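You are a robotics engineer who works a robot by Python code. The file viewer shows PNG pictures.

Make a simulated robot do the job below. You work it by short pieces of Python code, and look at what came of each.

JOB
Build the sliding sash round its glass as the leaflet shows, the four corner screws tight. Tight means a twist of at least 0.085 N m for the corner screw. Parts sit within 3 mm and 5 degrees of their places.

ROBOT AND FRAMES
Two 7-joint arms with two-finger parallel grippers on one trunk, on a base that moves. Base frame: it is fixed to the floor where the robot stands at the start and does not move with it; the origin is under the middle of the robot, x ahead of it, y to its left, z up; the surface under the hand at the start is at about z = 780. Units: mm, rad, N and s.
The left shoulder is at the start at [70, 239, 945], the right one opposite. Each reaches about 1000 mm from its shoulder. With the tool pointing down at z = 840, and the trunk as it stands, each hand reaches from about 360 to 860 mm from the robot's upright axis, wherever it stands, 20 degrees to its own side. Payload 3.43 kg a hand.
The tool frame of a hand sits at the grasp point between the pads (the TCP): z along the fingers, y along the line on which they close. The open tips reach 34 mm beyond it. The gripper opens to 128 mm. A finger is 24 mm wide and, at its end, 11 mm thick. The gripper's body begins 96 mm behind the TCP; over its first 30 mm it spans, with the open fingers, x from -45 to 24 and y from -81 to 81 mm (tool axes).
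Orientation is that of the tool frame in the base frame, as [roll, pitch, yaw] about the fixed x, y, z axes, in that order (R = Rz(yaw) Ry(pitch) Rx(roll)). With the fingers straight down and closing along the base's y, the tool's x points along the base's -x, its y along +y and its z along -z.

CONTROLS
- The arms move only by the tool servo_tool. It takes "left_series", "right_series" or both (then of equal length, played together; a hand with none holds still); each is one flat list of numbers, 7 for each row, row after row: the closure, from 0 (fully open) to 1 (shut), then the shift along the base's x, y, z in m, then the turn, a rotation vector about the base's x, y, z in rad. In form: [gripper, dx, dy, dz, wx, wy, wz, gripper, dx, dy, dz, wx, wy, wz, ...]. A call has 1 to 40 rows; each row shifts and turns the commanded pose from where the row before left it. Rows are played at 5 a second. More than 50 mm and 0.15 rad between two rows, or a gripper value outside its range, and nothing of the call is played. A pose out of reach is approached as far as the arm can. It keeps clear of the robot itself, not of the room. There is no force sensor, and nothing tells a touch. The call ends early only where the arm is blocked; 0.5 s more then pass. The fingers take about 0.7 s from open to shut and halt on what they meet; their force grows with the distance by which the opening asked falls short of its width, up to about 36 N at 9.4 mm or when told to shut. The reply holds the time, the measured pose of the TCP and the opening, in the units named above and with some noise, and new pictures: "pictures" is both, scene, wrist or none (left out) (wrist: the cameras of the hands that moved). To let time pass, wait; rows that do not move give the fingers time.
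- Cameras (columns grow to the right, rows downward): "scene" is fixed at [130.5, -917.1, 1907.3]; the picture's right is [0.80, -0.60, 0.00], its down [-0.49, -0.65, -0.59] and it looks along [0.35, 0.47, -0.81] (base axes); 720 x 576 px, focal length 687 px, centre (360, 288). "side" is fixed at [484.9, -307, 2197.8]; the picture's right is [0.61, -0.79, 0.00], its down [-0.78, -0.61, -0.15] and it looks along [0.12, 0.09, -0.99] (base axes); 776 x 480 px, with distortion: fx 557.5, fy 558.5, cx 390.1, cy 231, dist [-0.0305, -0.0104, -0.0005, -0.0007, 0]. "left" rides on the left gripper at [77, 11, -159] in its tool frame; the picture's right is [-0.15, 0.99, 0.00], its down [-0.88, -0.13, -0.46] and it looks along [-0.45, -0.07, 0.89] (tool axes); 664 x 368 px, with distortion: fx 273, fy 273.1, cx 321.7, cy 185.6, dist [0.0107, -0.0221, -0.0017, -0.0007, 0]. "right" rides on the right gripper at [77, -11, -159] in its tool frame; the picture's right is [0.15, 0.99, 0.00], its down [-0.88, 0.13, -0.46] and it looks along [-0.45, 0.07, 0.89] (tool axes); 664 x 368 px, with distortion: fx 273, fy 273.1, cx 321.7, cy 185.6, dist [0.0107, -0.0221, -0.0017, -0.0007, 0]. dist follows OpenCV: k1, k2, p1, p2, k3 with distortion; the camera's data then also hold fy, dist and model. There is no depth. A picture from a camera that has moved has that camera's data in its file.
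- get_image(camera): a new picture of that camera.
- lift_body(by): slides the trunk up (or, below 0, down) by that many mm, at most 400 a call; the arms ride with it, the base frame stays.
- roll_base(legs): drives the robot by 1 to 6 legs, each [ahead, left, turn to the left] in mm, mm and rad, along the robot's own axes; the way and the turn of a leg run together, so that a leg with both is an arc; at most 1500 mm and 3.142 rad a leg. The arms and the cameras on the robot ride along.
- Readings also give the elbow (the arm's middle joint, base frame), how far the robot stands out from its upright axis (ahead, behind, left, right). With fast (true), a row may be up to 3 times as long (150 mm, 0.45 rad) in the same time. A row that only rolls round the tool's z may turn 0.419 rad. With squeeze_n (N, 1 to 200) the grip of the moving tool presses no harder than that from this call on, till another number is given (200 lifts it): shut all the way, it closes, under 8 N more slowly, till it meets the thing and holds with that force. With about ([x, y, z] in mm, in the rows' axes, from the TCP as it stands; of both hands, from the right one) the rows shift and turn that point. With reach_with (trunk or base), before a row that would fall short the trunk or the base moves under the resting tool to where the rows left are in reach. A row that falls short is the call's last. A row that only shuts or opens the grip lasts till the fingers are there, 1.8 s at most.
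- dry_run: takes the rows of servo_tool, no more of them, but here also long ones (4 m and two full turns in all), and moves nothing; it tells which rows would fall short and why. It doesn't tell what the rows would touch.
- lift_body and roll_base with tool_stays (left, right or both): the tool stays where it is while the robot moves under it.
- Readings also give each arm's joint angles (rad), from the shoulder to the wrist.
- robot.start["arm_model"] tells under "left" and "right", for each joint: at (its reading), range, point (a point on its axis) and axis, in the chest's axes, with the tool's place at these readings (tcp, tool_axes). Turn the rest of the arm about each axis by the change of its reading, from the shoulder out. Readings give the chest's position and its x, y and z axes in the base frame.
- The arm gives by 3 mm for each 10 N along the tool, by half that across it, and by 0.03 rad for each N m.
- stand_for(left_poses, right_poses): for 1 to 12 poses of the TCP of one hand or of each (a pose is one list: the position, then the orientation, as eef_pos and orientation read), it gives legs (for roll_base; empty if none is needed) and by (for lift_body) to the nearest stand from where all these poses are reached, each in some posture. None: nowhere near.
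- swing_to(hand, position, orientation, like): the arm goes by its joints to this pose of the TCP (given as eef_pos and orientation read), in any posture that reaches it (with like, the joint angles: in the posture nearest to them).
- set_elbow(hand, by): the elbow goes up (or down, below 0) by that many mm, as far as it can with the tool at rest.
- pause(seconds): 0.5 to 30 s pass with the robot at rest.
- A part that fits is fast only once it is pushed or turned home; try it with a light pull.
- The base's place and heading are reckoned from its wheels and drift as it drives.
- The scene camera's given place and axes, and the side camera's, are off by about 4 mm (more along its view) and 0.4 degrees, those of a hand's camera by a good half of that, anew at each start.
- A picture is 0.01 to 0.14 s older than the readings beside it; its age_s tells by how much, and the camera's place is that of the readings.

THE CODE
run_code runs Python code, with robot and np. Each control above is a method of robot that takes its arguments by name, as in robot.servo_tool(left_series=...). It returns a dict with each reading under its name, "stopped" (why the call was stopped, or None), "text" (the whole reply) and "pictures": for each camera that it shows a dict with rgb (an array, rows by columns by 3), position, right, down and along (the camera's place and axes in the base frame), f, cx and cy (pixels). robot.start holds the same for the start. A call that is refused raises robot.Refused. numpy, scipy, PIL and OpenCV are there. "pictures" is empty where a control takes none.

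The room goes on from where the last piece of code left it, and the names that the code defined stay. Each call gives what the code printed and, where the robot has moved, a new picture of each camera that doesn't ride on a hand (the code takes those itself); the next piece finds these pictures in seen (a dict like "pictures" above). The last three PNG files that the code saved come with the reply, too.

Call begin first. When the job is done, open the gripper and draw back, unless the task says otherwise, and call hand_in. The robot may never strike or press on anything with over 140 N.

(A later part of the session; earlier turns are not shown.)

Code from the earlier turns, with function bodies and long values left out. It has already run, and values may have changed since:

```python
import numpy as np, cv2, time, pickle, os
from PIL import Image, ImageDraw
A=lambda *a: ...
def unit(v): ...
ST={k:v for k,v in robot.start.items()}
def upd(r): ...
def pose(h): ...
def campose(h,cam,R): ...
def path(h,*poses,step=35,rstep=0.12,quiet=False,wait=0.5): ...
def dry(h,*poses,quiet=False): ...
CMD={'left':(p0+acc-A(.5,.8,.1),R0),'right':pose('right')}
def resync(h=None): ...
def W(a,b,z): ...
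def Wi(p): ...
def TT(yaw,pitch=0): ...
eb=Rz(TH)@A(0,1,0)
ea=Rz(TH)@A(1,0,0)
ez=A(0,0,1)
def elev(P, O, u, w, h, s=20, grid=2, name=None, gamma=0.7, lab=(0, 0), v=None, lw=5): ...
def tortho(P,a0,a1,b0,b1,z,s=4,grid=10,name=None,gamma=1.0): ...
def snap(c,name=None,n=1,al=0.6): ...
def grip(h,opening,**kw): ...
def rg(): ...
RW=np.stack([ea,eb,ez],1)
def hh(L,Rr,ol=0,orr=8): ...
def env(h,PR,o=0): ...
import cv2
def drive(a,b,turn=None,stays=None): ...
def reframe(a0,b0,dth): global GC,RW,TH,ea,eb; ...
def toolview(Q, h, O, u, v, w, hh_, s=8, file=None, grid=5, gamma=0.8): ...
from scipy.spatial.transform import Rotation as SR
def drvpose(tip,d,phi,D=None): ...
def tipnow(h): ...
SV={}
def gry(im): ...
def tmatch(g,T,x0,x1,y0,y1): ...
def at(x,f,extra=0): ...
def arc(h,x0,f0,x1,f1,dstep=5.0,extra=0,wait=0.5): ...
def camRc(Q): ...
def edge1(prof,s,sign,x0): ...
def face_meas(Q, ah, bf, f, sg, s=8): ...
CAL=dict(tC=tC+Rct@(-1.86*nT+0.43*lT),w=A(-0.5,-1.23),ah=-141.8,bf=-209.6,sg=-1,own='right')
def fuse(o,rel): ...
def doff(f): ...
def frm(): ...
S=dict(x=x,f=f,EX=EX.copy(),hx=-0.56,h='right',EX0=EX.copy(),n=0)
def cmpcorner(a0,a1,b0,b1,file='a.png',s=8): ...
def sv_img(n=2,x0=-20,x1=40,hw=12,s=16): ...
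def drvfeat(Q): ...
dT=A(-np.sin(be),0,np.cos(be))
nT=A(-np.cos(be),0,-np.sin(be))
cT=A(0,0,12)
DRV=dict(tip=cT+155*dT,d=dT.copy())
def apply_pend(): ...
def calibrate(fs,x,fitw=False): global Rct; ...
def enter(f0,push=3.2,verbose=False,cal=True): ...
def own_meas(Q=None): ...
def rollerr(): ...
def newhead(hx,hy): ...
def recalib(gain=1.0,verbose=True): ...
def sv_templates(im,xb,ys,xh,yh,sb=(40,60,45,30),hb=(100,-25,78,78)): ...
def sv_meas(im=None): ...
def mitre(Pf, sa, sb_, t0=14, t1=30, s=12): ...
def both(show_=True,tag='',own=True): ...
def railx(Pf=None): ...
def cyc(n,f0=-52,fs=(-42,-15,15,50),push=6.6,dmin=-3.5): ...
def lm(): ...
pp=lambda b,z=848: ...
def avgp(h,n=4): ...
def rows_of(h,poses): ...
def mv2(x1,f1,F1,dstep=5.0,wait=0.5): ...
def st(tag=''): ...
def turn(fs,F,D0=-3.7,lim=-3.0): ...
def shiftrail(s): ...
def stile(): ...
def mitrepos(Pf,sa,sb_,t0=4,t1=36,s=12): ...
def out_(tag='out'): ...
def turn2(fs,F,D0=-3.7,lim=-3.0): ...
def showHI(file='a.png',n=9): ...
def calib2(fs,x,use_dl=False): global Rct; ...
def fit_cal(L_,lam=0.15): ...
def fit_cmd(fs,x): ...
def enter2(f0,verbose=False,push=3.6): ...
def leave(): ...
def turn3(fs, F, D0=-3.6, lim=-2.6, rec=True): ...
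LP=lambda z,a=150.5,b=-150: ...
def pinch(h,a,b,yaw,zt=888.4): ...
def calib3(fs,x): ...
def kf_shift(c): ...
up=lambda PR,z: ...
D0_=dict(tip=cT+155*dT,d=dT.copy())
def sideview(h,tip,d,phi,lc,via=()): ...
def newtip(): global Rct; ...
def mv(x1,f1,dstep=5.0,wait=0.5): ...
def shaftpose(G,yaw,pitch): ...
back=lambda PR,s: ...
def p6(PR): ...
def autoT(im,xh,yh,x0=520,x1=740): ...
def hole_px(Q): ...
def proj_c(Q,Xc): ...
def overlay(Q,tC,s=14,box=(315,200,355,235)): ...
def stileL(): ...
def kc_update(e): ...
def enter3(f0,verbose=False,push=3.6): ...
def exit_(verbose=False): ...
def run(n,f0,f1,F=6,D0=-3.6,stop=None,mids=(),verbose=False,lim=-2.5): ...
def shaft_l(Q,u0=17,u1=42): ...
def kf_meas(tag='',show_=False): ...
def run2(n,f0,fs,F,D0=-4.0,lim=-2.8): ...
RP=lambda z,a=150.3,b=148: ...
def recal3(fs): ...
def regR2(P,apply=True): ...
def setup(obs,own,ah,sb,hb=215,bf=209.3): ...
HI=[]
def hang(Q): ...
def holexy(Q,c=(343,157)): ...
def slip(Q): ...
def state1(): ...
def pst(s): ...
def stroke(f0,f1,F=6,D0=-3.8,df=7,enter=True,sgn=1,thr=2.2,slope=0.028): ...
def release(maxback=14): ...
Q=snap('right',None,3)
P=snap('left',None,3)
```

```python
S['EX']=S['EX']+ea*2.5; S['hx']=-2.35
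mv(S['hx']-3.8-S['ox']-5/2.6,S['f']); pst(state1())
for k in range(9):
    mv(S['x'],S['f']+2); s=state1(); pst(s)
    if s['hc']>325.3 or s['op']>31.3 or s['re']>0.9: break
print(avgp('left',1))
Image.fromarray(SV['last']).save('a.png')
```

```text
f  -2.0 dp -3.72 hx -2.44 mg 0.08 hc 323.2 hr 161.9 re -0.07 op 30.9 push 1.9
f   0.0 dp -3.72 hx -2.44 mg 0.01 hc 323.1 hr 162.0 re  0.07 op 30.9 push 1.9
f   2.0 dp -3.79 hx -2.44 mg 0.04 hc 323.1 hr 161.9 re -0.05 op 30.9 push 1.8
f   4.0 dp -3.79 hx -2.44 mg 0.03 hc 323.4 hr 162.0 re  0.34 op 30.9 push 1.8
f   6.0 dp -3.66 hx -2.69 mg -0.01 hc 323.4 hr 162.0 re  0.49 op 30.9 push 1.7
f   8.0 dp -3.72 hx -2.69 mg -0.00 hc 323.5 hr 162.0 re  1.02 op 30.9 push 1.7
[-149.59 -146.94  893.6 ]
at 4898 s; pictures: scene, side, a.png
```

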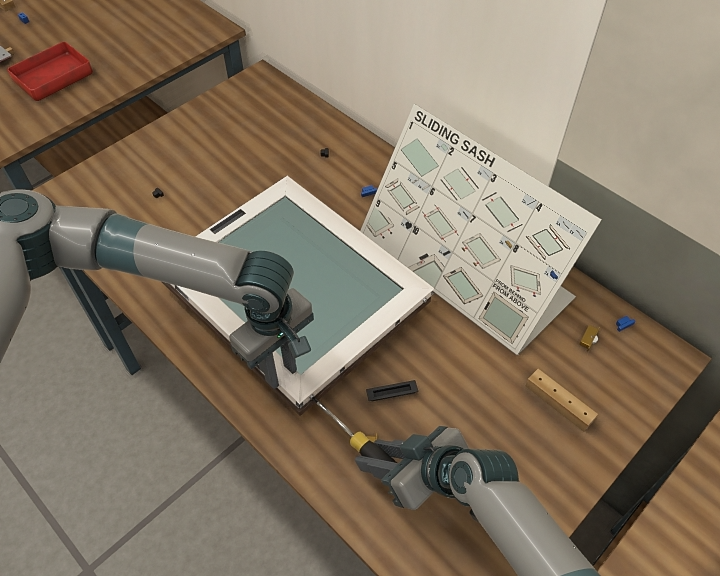

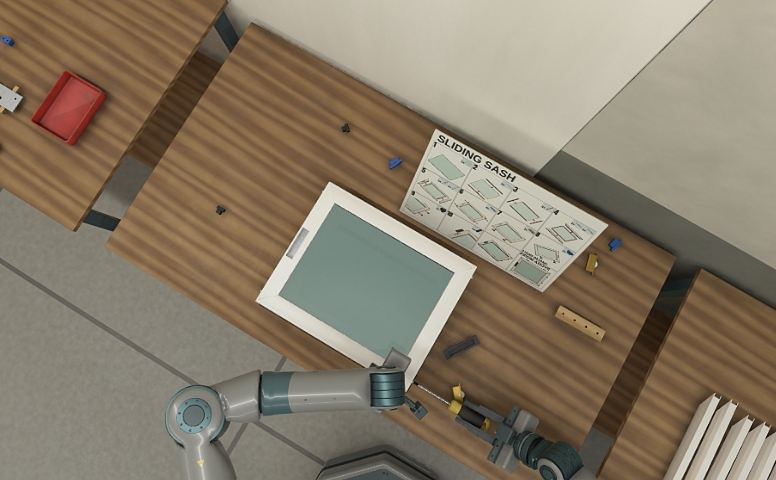

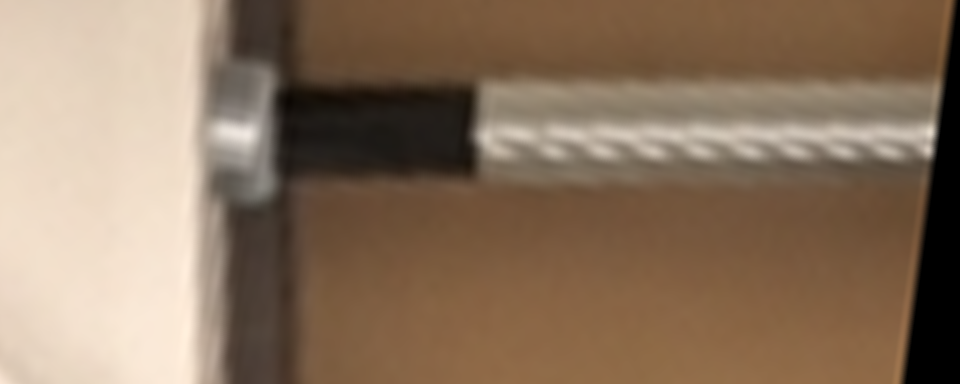

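```python
HI.clear()
def cap(tag):
    im=sv_img(3); t,hd_=sv_meas(im); x=int((hd_[0]+20)*16); y=int((12-hd_[1])*16)
    HI.append((tag,cv2.resize(im[y-90:y+90,x-100:x+60].copy(),None,fx=1,fy=1)))
cap('8')
mv(S['x'],10); pst(state1()); cap('10')
S['hx']=-2.7
mv(S['hx']-1.8-S['ox'],S['f']); s=state1(); pst(s); cap('pull')
while s['dp']<-2.6 and S['f']>2:
    mv(S['x'],S['f']-1.0); s=state1(); pst(s); cap('%.0f'%S['f'])
showHI('a.png',n=6)
```

```text
f  10.0 dp -3.79 hx -3.12 mg 0.05 hc 323.6 hr 162.0 re  1.41 op 30.9 push 1.2
f  10.0 dp -3.66 hx -3.38 mg 0.11 hc 323.5 hr 161.9 re  1.25 op 30.9 push -2.5
f   9.0 dp -3.66 hx -3.38 mg 0.12 hc 323.6 hr 161.9 re  0.92 op 30.9 push -2.5
f   8.0 dp -3.67 hx -3.31 mg 0.10 hc 323.6 hr 161.8 re  0.60 op 30.9 push -2.5
f   7.0 dp -3.67 hx -3.31 mg 0.08 hc 323.6 hr 161.9 re  0.51 op 30.9 push -2.5
f   6.0 dp -3.53 hx -3.38 mg 0.09 hc 323.6 hr 161.7 re  0.36 op 30.9 push -2.4
f   5.0 dp -3.53 hx -3.38 mg 0.07 hc 323.6 hr 161.7 re  0.20 op 30.9 push -2.4
f   4.0 dp -3.35 hx -3.38 mg 0.06 hc 323.6 hr 161.6 re  0.02 op 30.9 push -2.2
f   3.0 dp -1.60 hx -3.31 mg 0.05 hc 323.5 hr 161.6 re -0.27 op 30.9 push -0.4
at 4909 s; pictures: scene, side, a.png
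```

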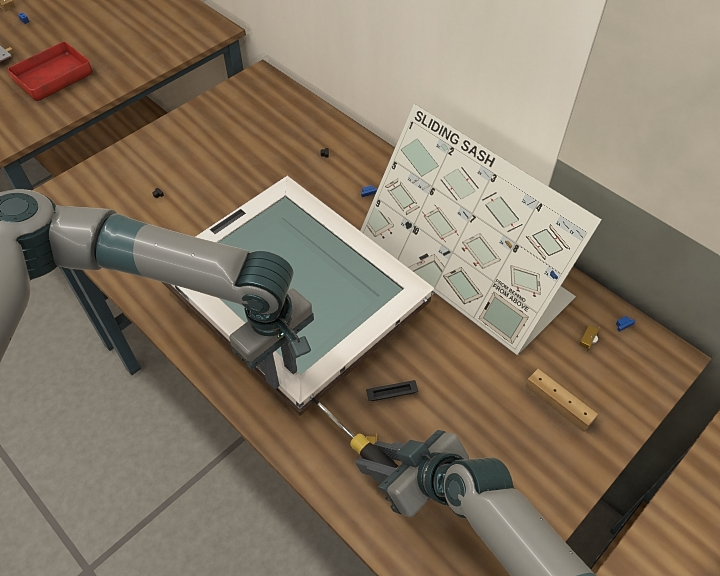

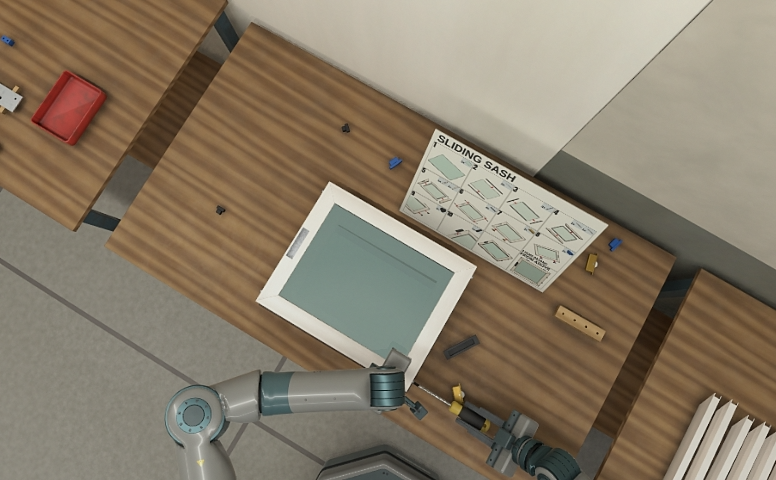

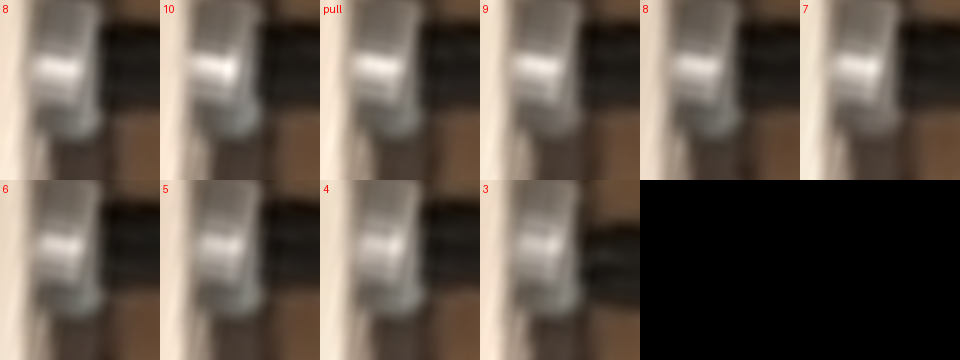

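```python
mv(3,S['f']); mv(14,0); path('right',at(45,0,A(0,0,15)),quiet=True)
path('left',up(CMD['left'],12),quiet=True,step=6); path('left',up(CMD['left'],90),quiet=True); grip('left',0)
path('left',(W(-120,-120,1000),TT(45)),(W(-100,-120,1010),TT(0)),(W(-60,-120,1010),TT(-45)),campose('left',W(0,-120,1160),TT(-90,-5)),quiet=True)
P=snap('left',None,3)
c,N=regR2(P)
tortho(P,-200,200,-260,0,858.2,s=3,grid=20,name='a.png')
```

```text
left opening 0.0
[  -0.002 -208.346] 0.024774959588082793 -164.85277980112497
at 4926 s; pictures: scene, side, a.png
```

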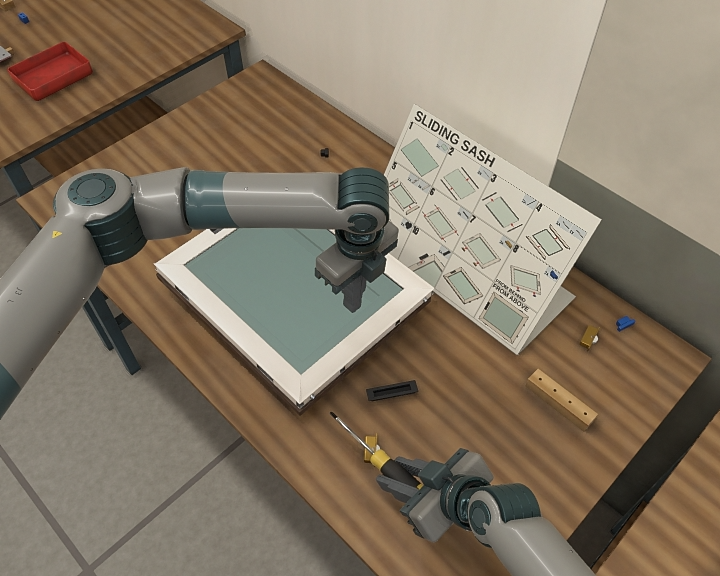

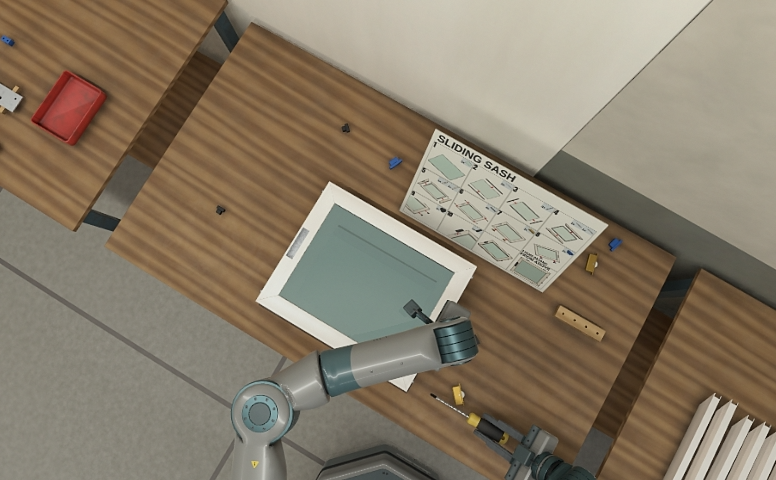

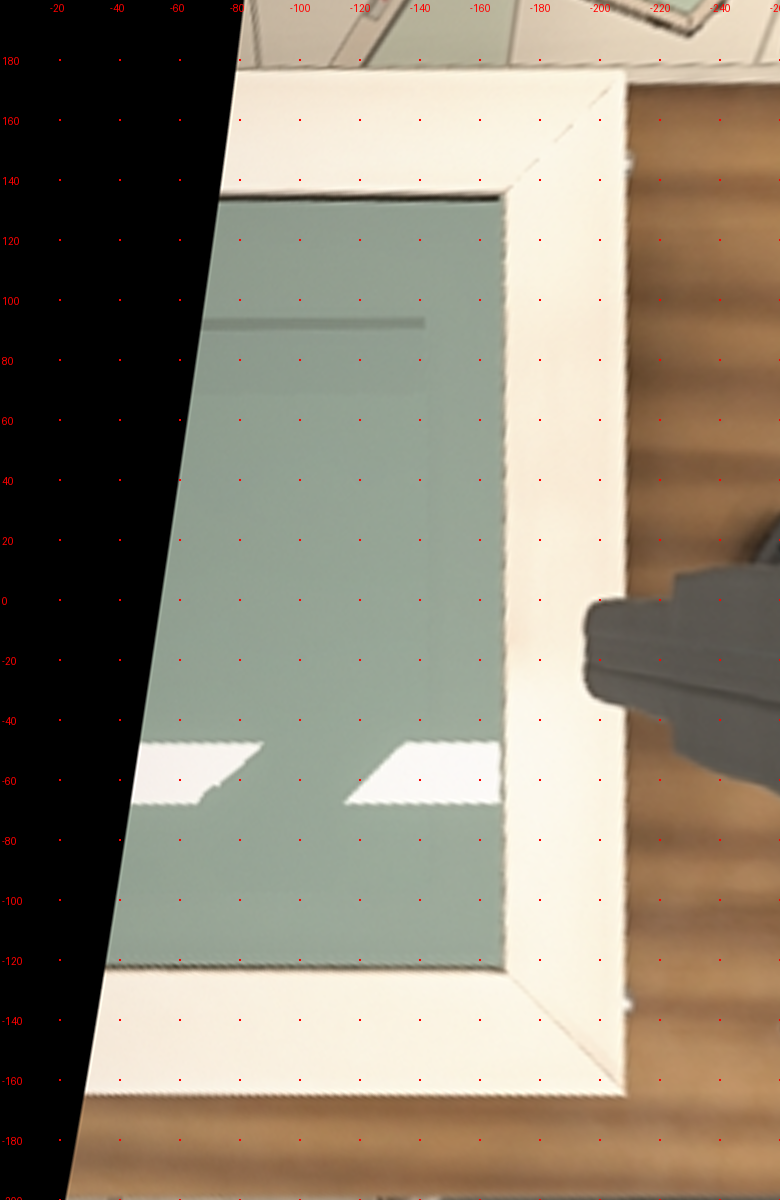

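```python
reframe(N+170-145*c[0],c[1]+209.6,np.degrees(c[0]))
path('right',drvpose(W(-180,-300,945),eb,0),quiet=True)
path('left',(W(-150,-150,1080),TT(-45)),(W(-190,-170,1080),TT(0)),quiet=True)
r=upd(robot.lift_body(by=float(1178-ST['chest position'][2]))); resync(); print(ST['chest position'],Wi(tipnow('right')),Wi(pose('left')[0]))
drive(-535,-425)
G=W(15,-380,880)
rp=drvpose(G+83*eb,eb,0); lp=shaftpose(G,90,0)
print(hh(lp,rp,30,32),hh(up(lp,40),rp,30,32),env('right',rp,32),env('left',lp,30))
print(dry('right',rp),dry('left',(W(15,-300,1020),TT(45)),up(lp,110),lp))
```

```text
GC [ 498.78  -228.662    0.   ] TH 6.311327695039723
[-173.4, -734.3, 1178.8] [-179.51  -296.732  879.058] [-191.707 -169.792 1013.9  ]
drive None [-545.3 -427.7    0.9] L [  -1. -162. 1014.] R [  12. -449.  892.]
24.5 40.4 {'table': 80, 'sash': 215, 'block': 124, 'leaf': 999} {'table': 78, 'sash': 156, 'block': 136, 'leaf': 180}
1 rows: every row is in reach
5 rows: every row is in reach
True True
at 4936 s; pictures: scene, side
```

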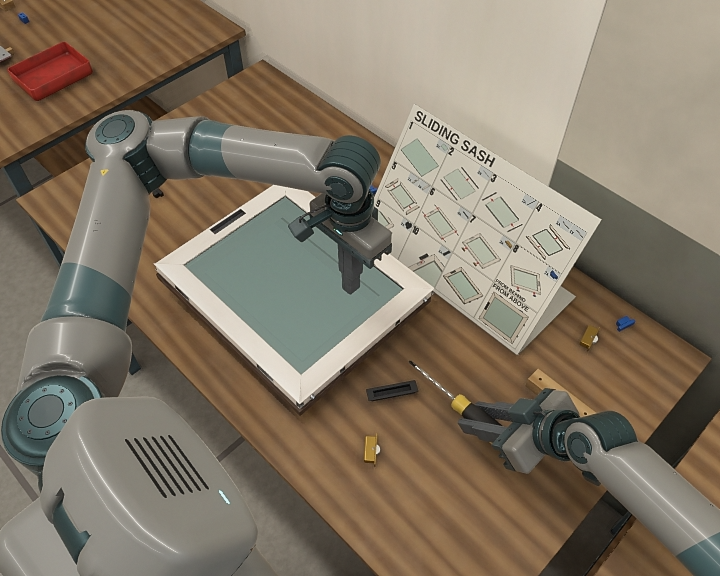

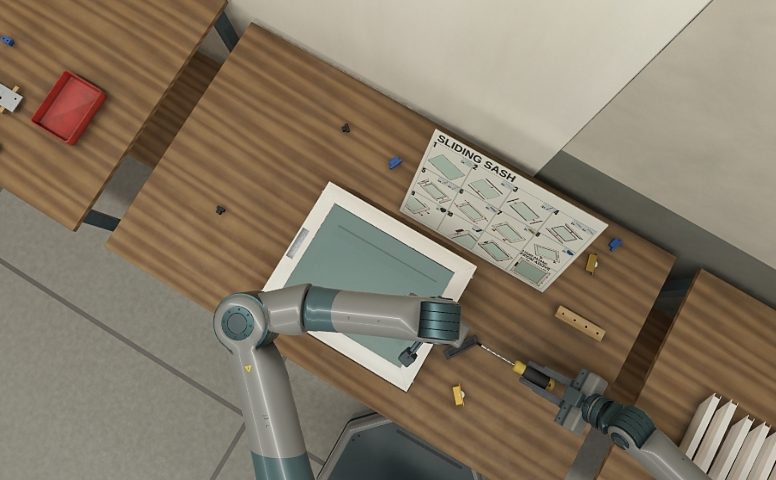

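```python
path('right',rp,quiet=True)
grip('left',30)
path('left',(W(15,-280,1020),TT(45)),up(lp,110),up(lp,40),quiet=True)
Q=snap('left',None,3)
print(avgp('left',2),Wi(tipnow('right')))
tortho(Q,-25,55,-470,-280,880,s=5,name='a.png')
Image.fromarray(Q['rgb']).save('b.png')
```

```text
left opening 30.0
[  14.74 -379.06  931.2 ] [  15.407 -297.563  878.8  ]
at 4945 s; pictures: scene, side, a.png, b.png
```

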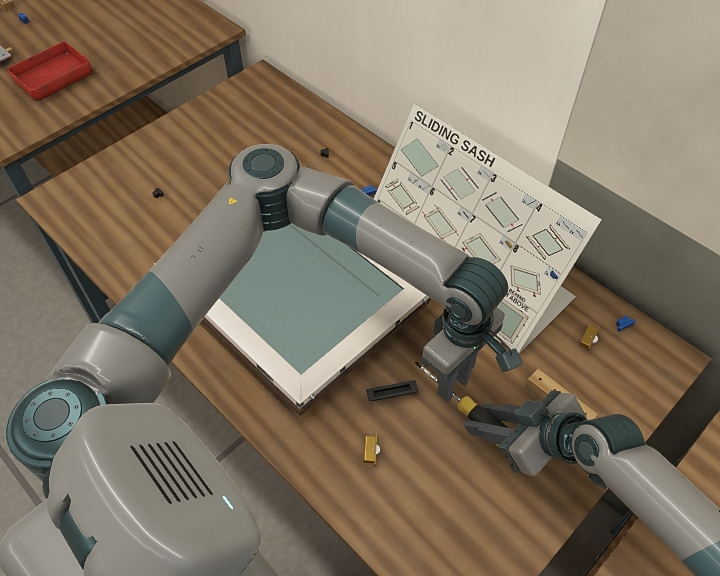

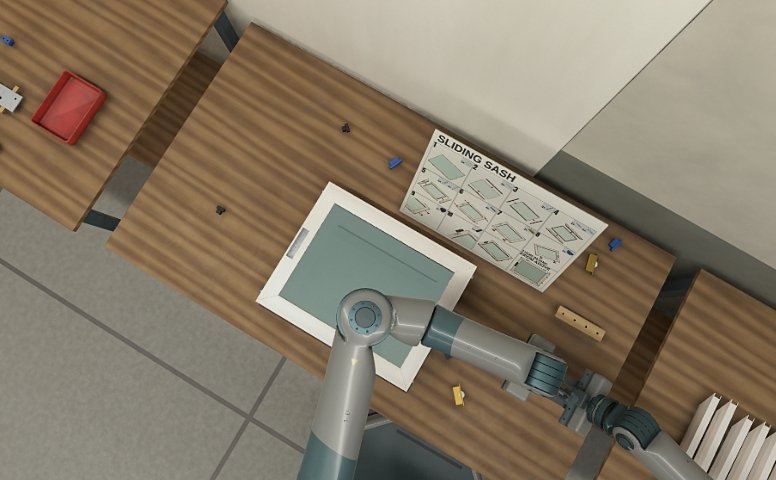

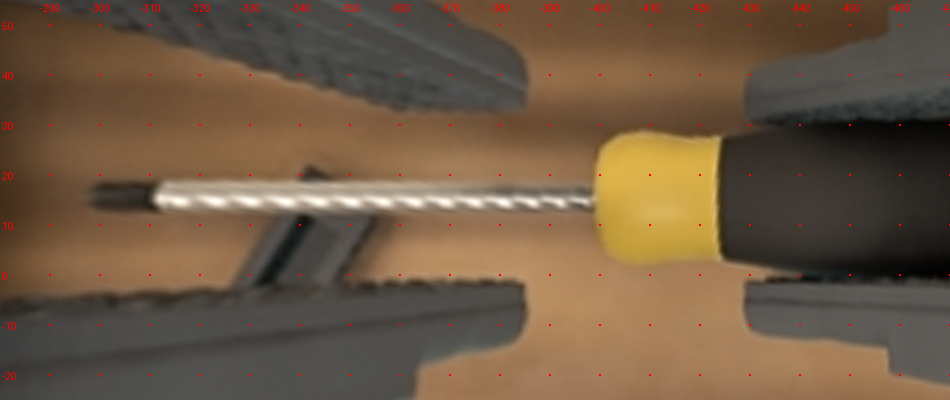

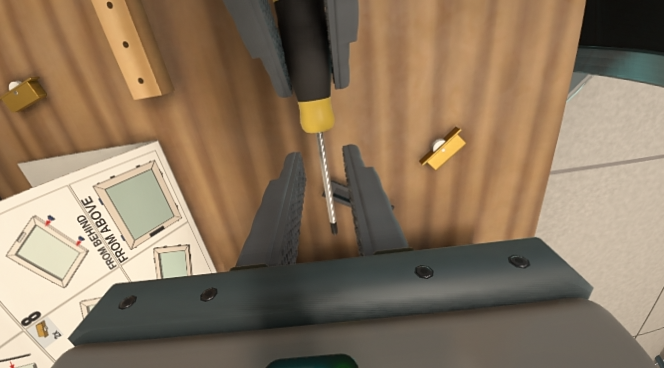

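```python
lp2=(lp[0]+ea*0.5,lp[1])
path('left',up(lp2,20),lp2,quiet=True,step=12)
for i in range(3):
    p=avgp('left',2); print(p)
    e=A(15.3-p[0],0,891.3-p[2])
    if abs(e[0])<0.7 and abs(e[2])<1.5: break
    lp2=(lp2[0]+ea*e[0]*0.8+ez*e[2]*0.8,lp2[1]); path('left',lp2,quiet=True)
for o in (18,10,0): grip('left',o)
if ST['left_opening']>3.5:
    grip('right',38); grip('right',50)
    Q=snap('left',None,2); Image.fromarray(Q['rgb']).save('a.png')
    path('right',back(CMD['right'],70),quiet=True,step=15)
    print(avgp('left',2),ST['left_opening'])
    Q=snap('right',None,2); Image.fromarray(Q['rgb']).save('b.png')
```

```text
[  14.96 -378.88  892.  ]
left opening 17.9
left opening 10.0
left opening 5.1
right opening 38.1
right opening 50.3
[  15.34 -379.52  891.2 ] 5.1
at 4959 s; pictures: scene, side, a.png, b.png
```

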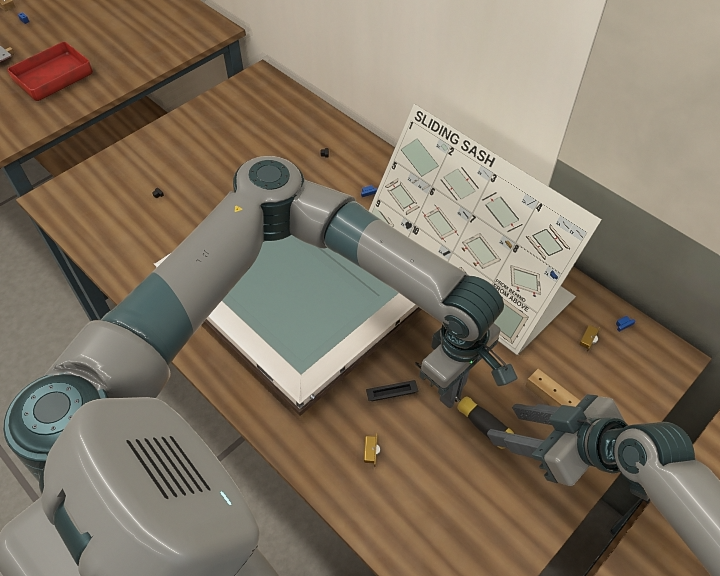

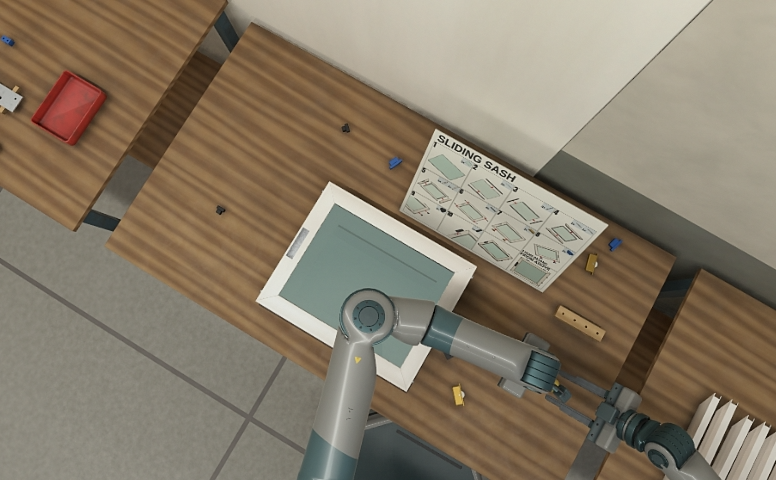

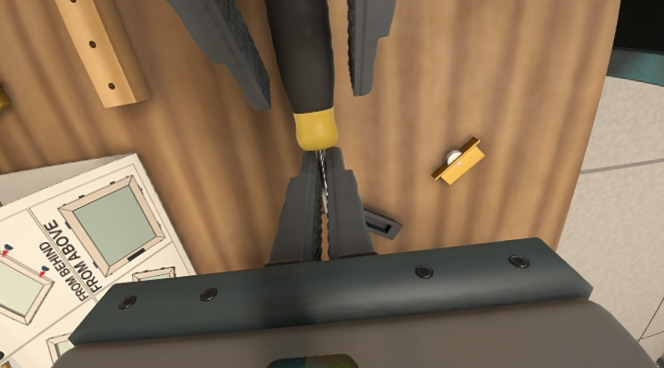

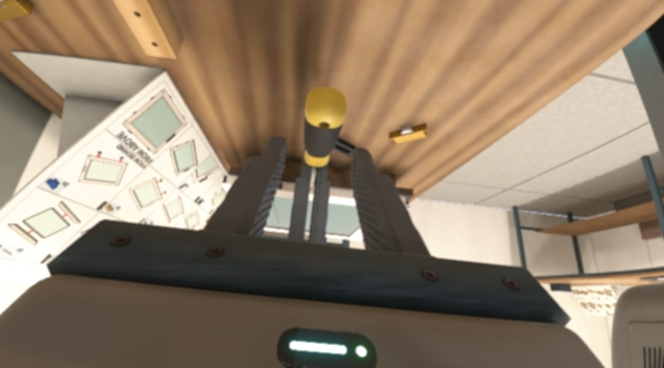

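```python
path('right',back(CMD['right'],60),quiet=True); grip('right',30)
Gc=CMD['left'][0]+CMD['left'][1]@A(0,0,12)
path('left',*[shaftpose(Gc,y,0) for y in (60,30,0,-30,-60,-90)],quiet=True,rstep=0.1)
print(avgp('left',2),ST['left_opening'])
G2=G-47*eb
rq=shaftpose(G2,90,42)
print(hh(CMD['left'],rq,5,30),hh(CMD['left'],back(rq,45),5,30),env('right',rq,30))
path('right',back(rq,90),back(rq,45),quiet=True)
Q=snap('right',None,3); P=snap('left',None,3)
tortho(Q,-25,55,-490,-330,880,s=5,name='a.png')
elev(Q,W(15,-400,880),-eb,90,40,5,grid=10,name='c.png') if 0 else None
Image.fromarray(np.vstack([Q['rgb'],P['rgb']])).save('b.png'); print(avgp('right',2),Wi(back(rq,45)[0]))
```

```text
right opening 30.4
[  15.84 -379.98  890.9 ] 5.1
12.1 39.5 {'table': 75, 'sash': 192, 'block': 124, 'leaf': 999}
[  13.77 -466.93  922.  ] [  15.    -465.14   922.359]
at 4974 s; pictures: scene, side, a.png, b.png
```

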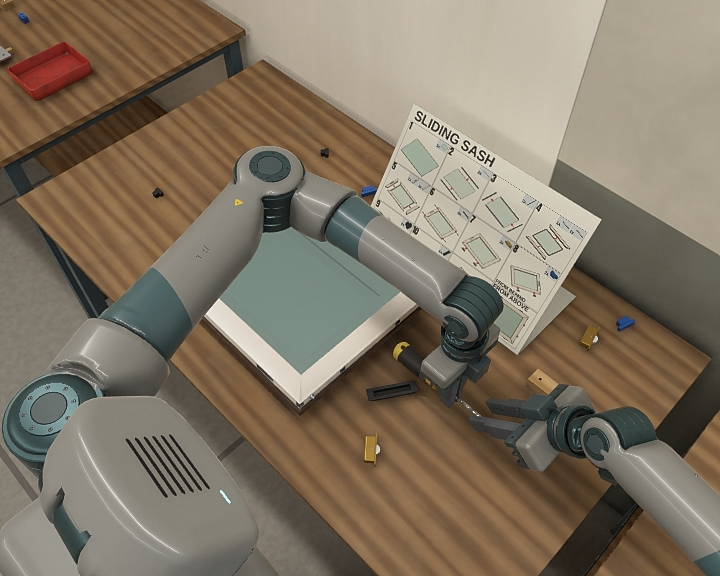

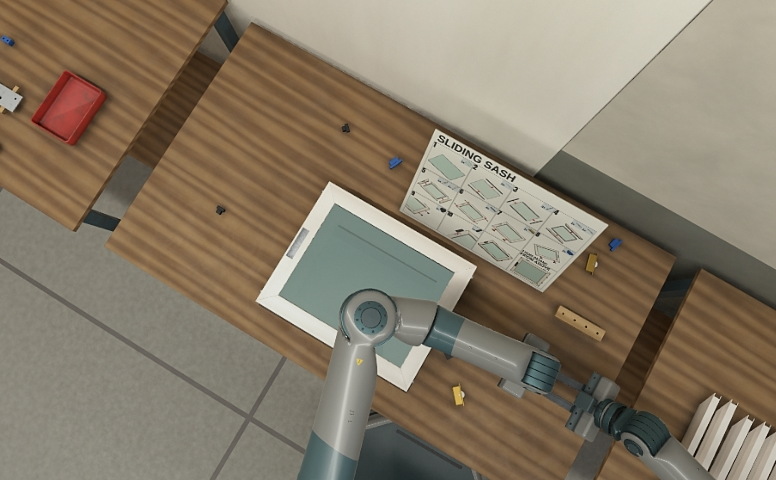

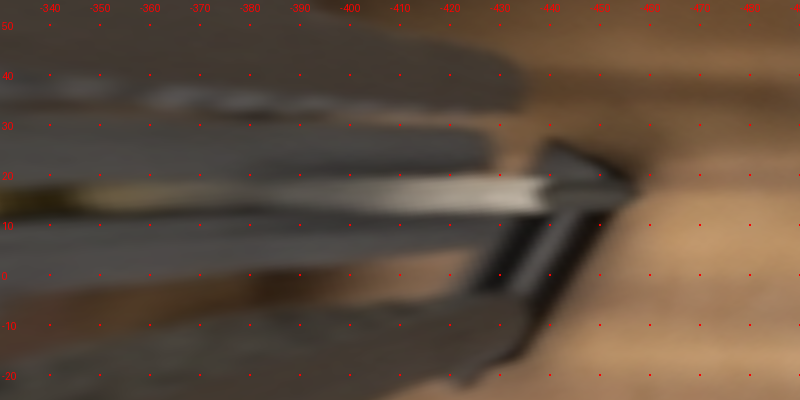

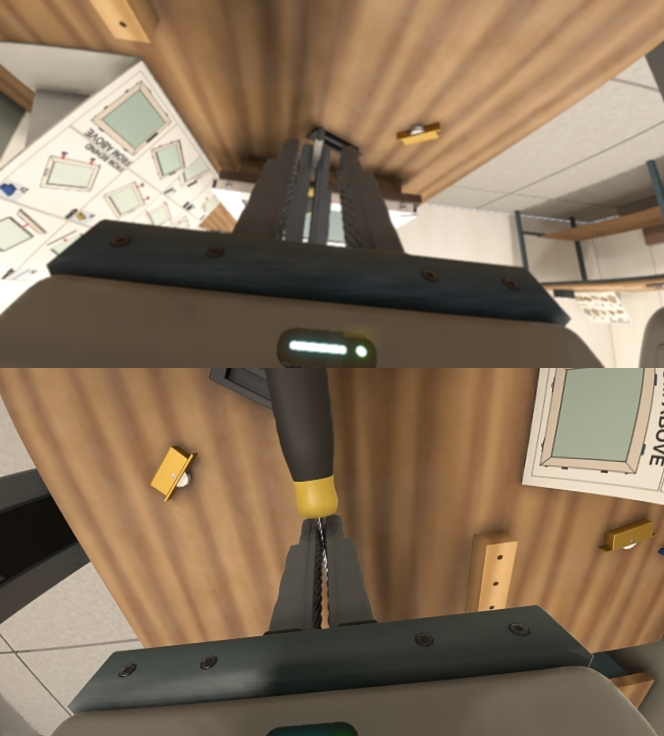

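```python
rq2=(rq[0]+ea*1.8-ez*1.5,rq[1])
path('right',back(rq2,20),rq2,quiet=True,step=12)
for i in range(3):
    p=avgp('right',2); print(p)
    e=15.9-p[0]
    if abs(e)<0.7: break
    rq2=(rq2[0]+ea*e*0.8,rq2[1]); path('right',rq2,quiet=True)
for o in (18,10,0): grip('right',o)
print(avgp('right',2),avgp('left',2))
P0=snap('left',None,2)
if ST['right_opening']>3.5:
    grip('left',14); grip('left',46)
    P=snap('left',None,2); Image.fromarray(np.vstack([P0['rgb'],P['rgb']])).save('a.png')
    print(ST['right_opening'])
```

```text
[  15.85 -436.37  886.1 ]
right opening 18.5
right opening 10.2
right opening 5.3
[  15.85 -435.42  886.1 ] [  16.72 -379.37  892.1 ]
left opening 14.0
left opening 46.2
5.3
at 4988 s; pictures: scene, side, a.png
```

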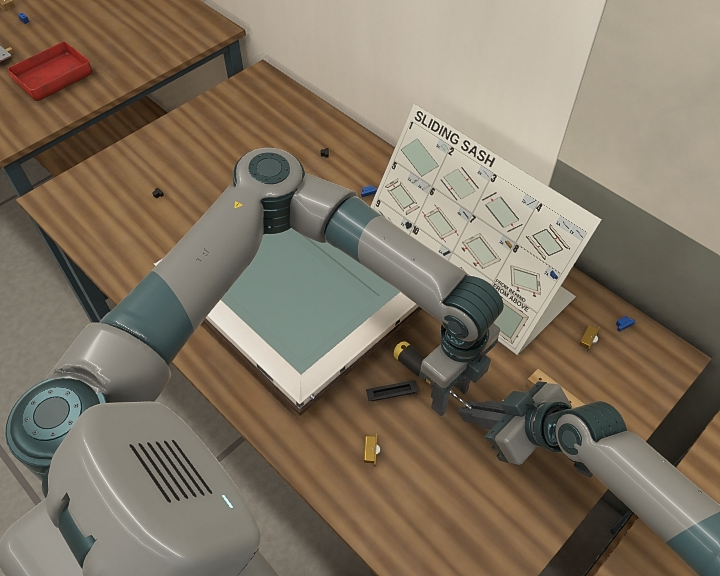

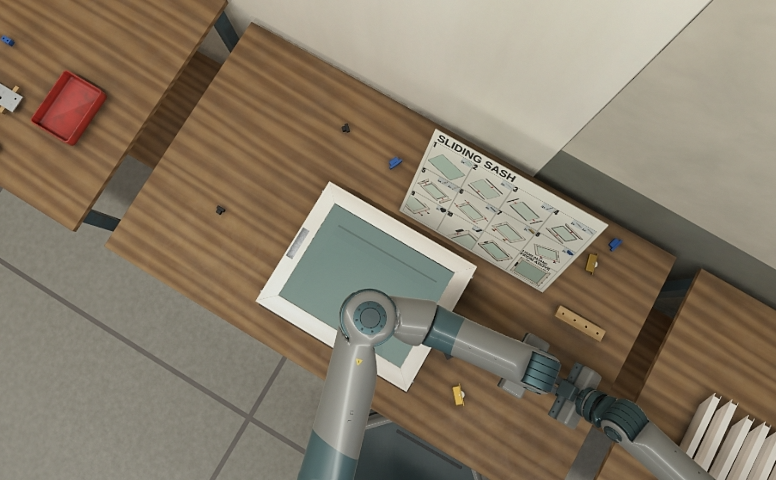

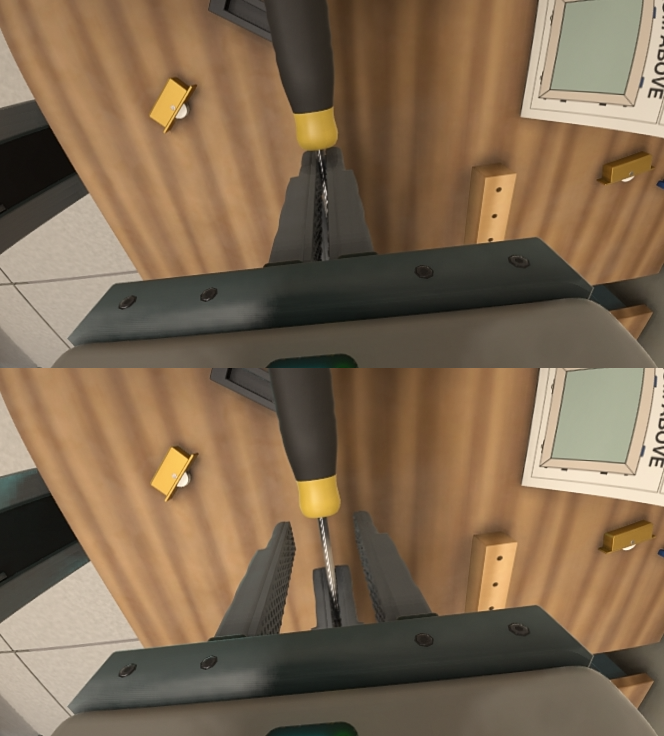

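```python
tipm=W(16.2,-461.5,879.0); dm=unit(-eb+0.012*ez)
lq=drvpose(tipm,dm,0,D0_)
print(env('left',lq,46),hh(lq,CMD['right'],46,5),dry('left',up(CMD['left'],70),back(lq,70),lq))
path('left',up(CMD['left'],70),quiet=True)
P1=snap('left',None,3)
path('left',back(lq,75),back(lq,40),quiet=True)
P2=snap('left',None,3)
a=tortho(P1,-15,45,-420,-240,878,s=5); b=tortho(P2,-15,45,-420,-240,878,s=5)
Image.fromarray(np.vstack([np.array(a),np.array(b)])).save('a.png'); print(avgp('left',2),Wi(back(lq,40)[0]))
Image.fromarray(P2['rgb']).save('b.png')
```

```text
4 rows: every row is in reach
{'table': 73, 'sash': 56, 'block': 165, 'leaf': 168} 73.5 True
[  13.94 -268.9   914.5 ] [  16.2   -270.593  914.742]
at 4994 s; pictures: scene, side, a.png, b.png
```

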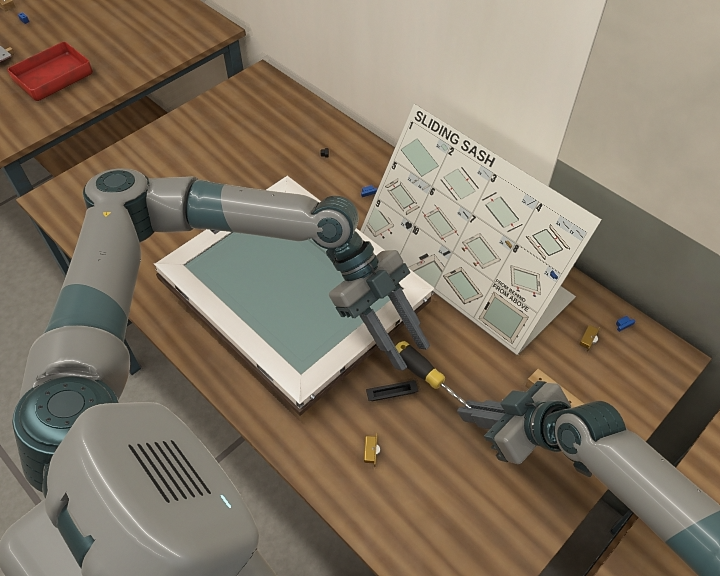

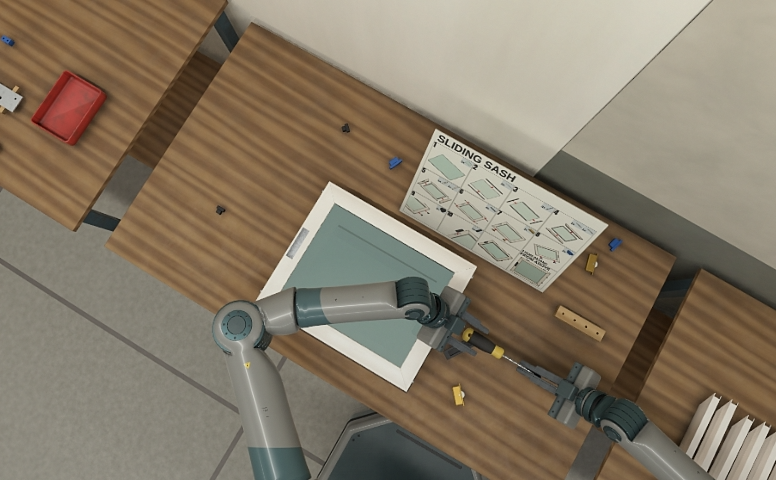

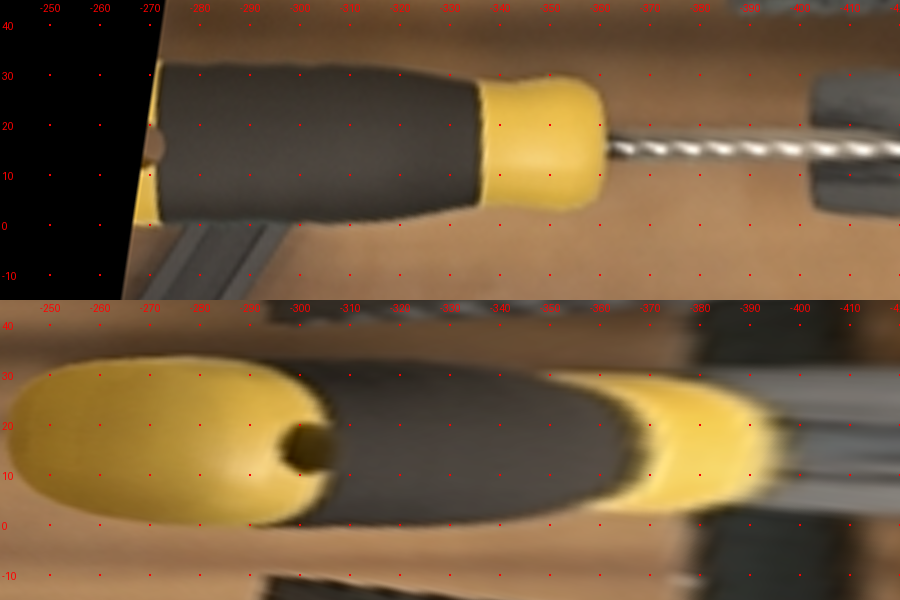

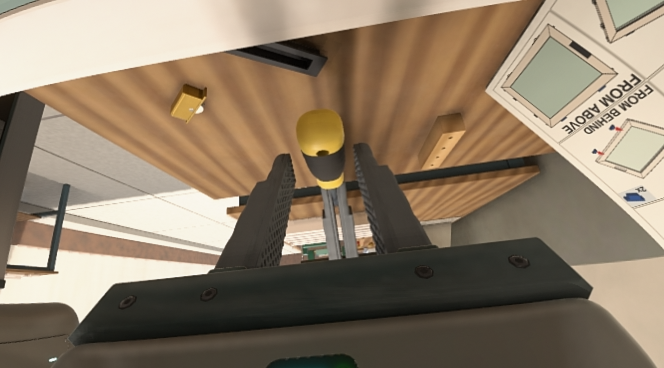

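```python
lq2=(lq[0]+ea*1.5-eb*1.0-ez*0.3,lq[1])
path('left',back(lq2,15),lq2,quiet=True,step=12)
for i in range(3):
    p=avgp('left',2); print(p,Wi(lq[0]))
    e=Wi(lq[0])+A(0.1,0,-0.5)-p
    if abs(e[0])<0.8 and abs(e[2])<1.0: break
    lq2=(lq2[0]+RW@e*0.8,lq2[1]); path('left',lq2,quiet=True)
for o in (38,33,28,0): grip('left',o)
CAL['own']='left'; CAL['hc']=320
Q=snap('left',None,2); print(hole_px(Q))
if 30<ST['left_opening']<32.5:
    grip('right',14); grip('right',30); path('right',back(CMD['right'],80),quiet=True,step=15); grip('right',0)
    Q=snap('left',None,2); print(hole_px(Q))
Image.fromarray(Q['rgb'][90:260,250:400]).resize((750,850),Image.BICUBIC).save('a.png')
```

```text
[  17.76 -297.64  885.15] [  16.2   -298.222  885.818]
[  17.9  -298.62  885.4 ] [  16.2   -298.222  885.818]
[  15.63 -299.17  885.25] [  16.2   -298.222  885.818]
left opening 37.9
left opening 33.3
left opening 31.7
left opening 31.4
[183.76 318.74   0.28]
right opening 14.5
right opening 30.1
right opening 0.0
[183.79 318.74   0.28]
at 5015 s; pictures: scene, side, a.png
```

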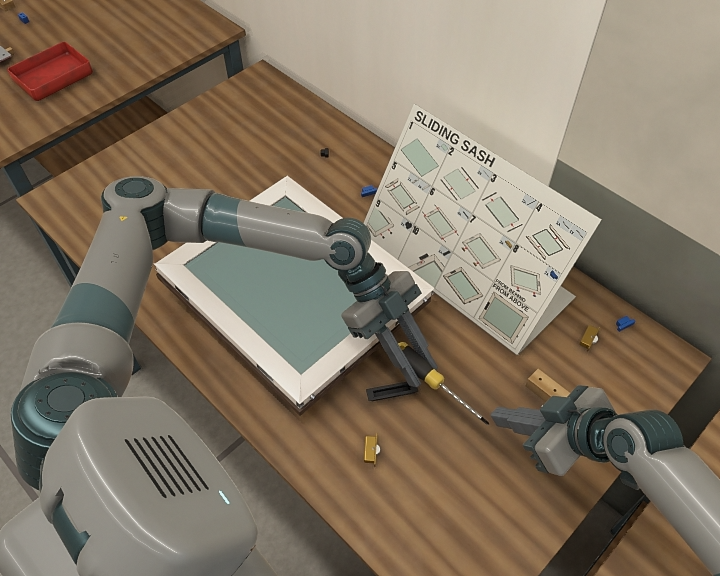

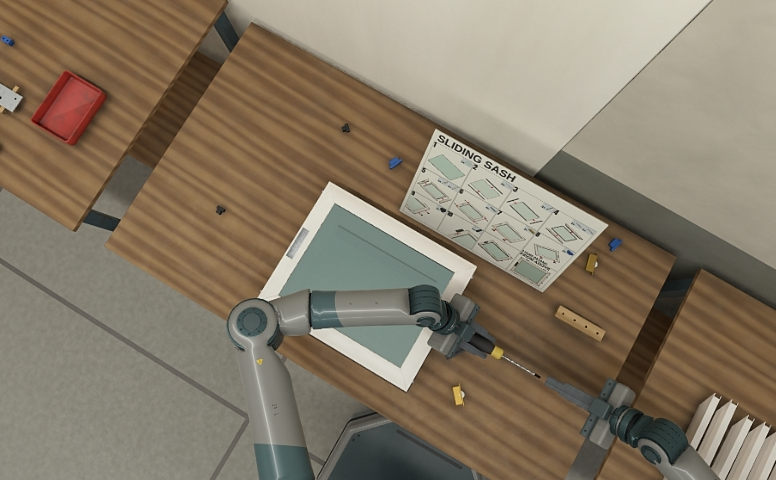

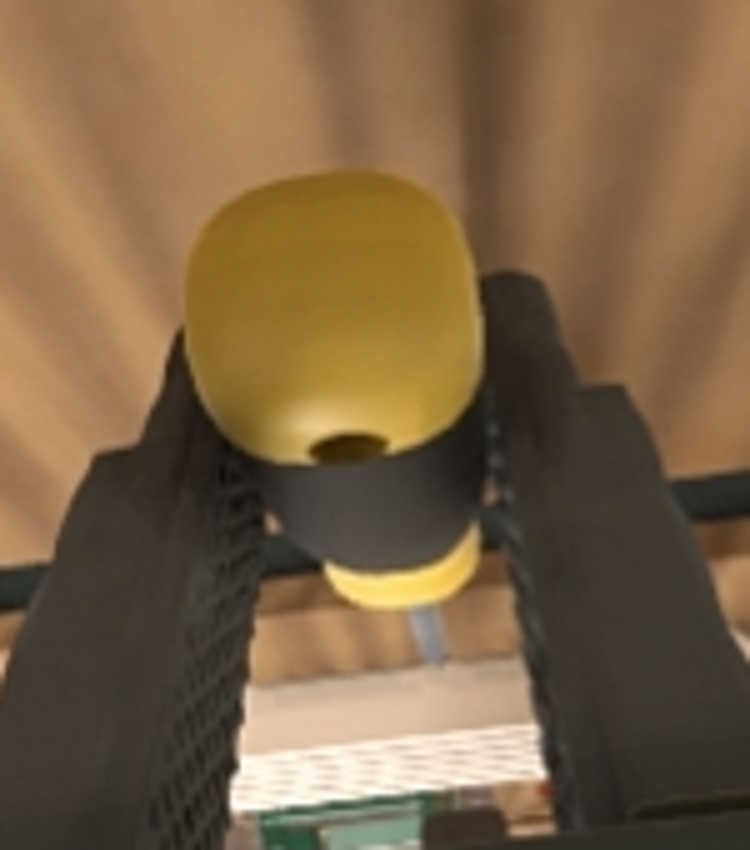

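```python
DRV['tip']=D0_['tip'].copy(); DRV['d']=D0_['d'].copy(); S['h']='left'
rc=campose('right',W(-150,-420,1085),TT(0,28))
lp_=drvpose(W(16,-480,890),-eb,-42)
print(hh(lp_,rc,32,0),env('left',lp_,32),env('right',rc),Wi(rc[0]))
via=(W(-20,-520,1010),TT(45,35))
print(dry('right',up(CMD['right'],60),via,rc),dry('left',lp_))
Q=sideview('left',W(16,-480,890),-eb,-42,rc,via=(up(CMD['right'],60),via))
toolview(Q,'left',cT+50*dT,dT,nT,120,30,s=5,file='a.png',grid=10)
Image.fromarray(Q['rgb']).save('b.png')
```

```text
65.7 {'table': 74, 'sash': 28, 'block': 163, 'leaf': 98} {'table': 165, 'sash': 205, 'block': 198, 'leaf': 249} [  -7.367 -409.     980.761]
5 rows: every row is in reach
2 rows: every row is in reach
True True
clear 65.7 {'table': 74, 'sash': 28, 'block': 163, 'leaf': 98} {'table': 165, 'sash': 205, 'block': 198, 'leaf': 249}
at 5023 s; pictures: scene, side, a.png, b.png
```

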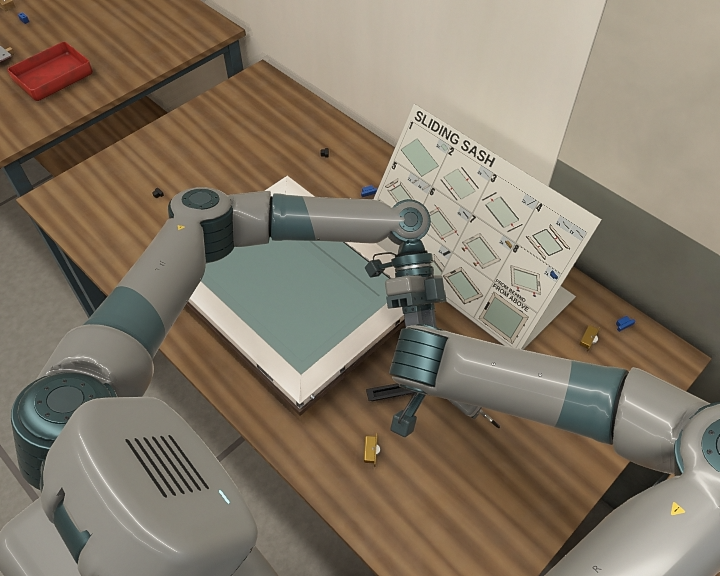

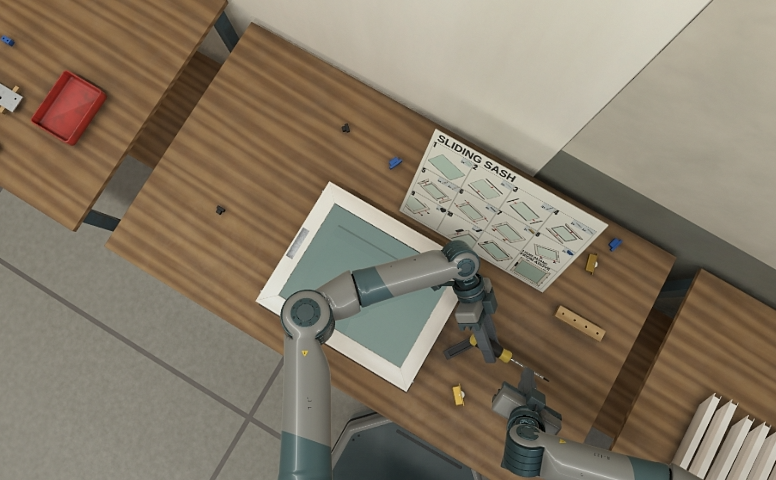

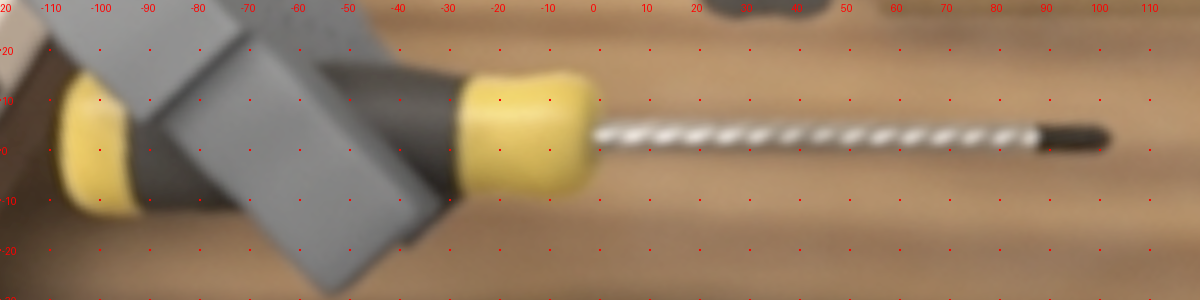

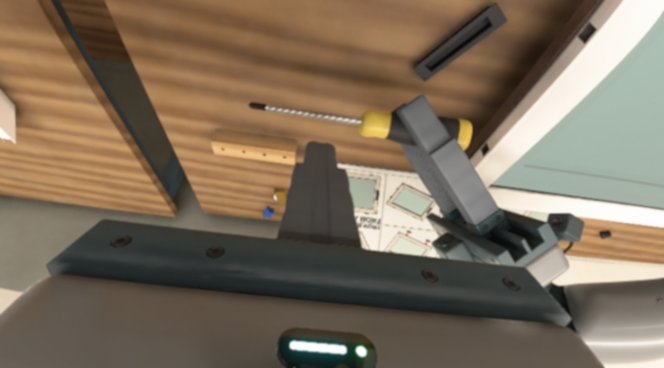

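```python
DRV['tip']=cT+152*dT+2.3*nT; DRV['d']=unit(dT-0.005*nT)
path('right',(W(-20,-560,1040),TT(20,15)),(W(30,-680,1040),TT(45,0)),quiet=True)
path('left',drvpose(W(16,-480,900),-eb,-20),drvpose(W(30,-490,950),-eb,0),quiet=True)
r=upd(robot.lift_body(by=float(1232-ST['chest position'][2]))); resync(); print(ST['chest position'],Wi(tipnow('left')),Wi(pose('right')[0]))
drive(-735,-427)
drive(-735,372,turn=0)
```

```text
[14.6, -710.5, 1229.2] [  28.442 -487.897 1005.326] [  29.292 -681.388 1093.7  ]
drive None [-735.7 -428.8    1.2] L [-164. -326. 1012.] R [-164. -682. 1093.]
drive None [-738.4  386.1    0.3] L [-167.  475. 1012.] R [-172.  120. 1094.]
at 5039 s; pictures: scene, side
```

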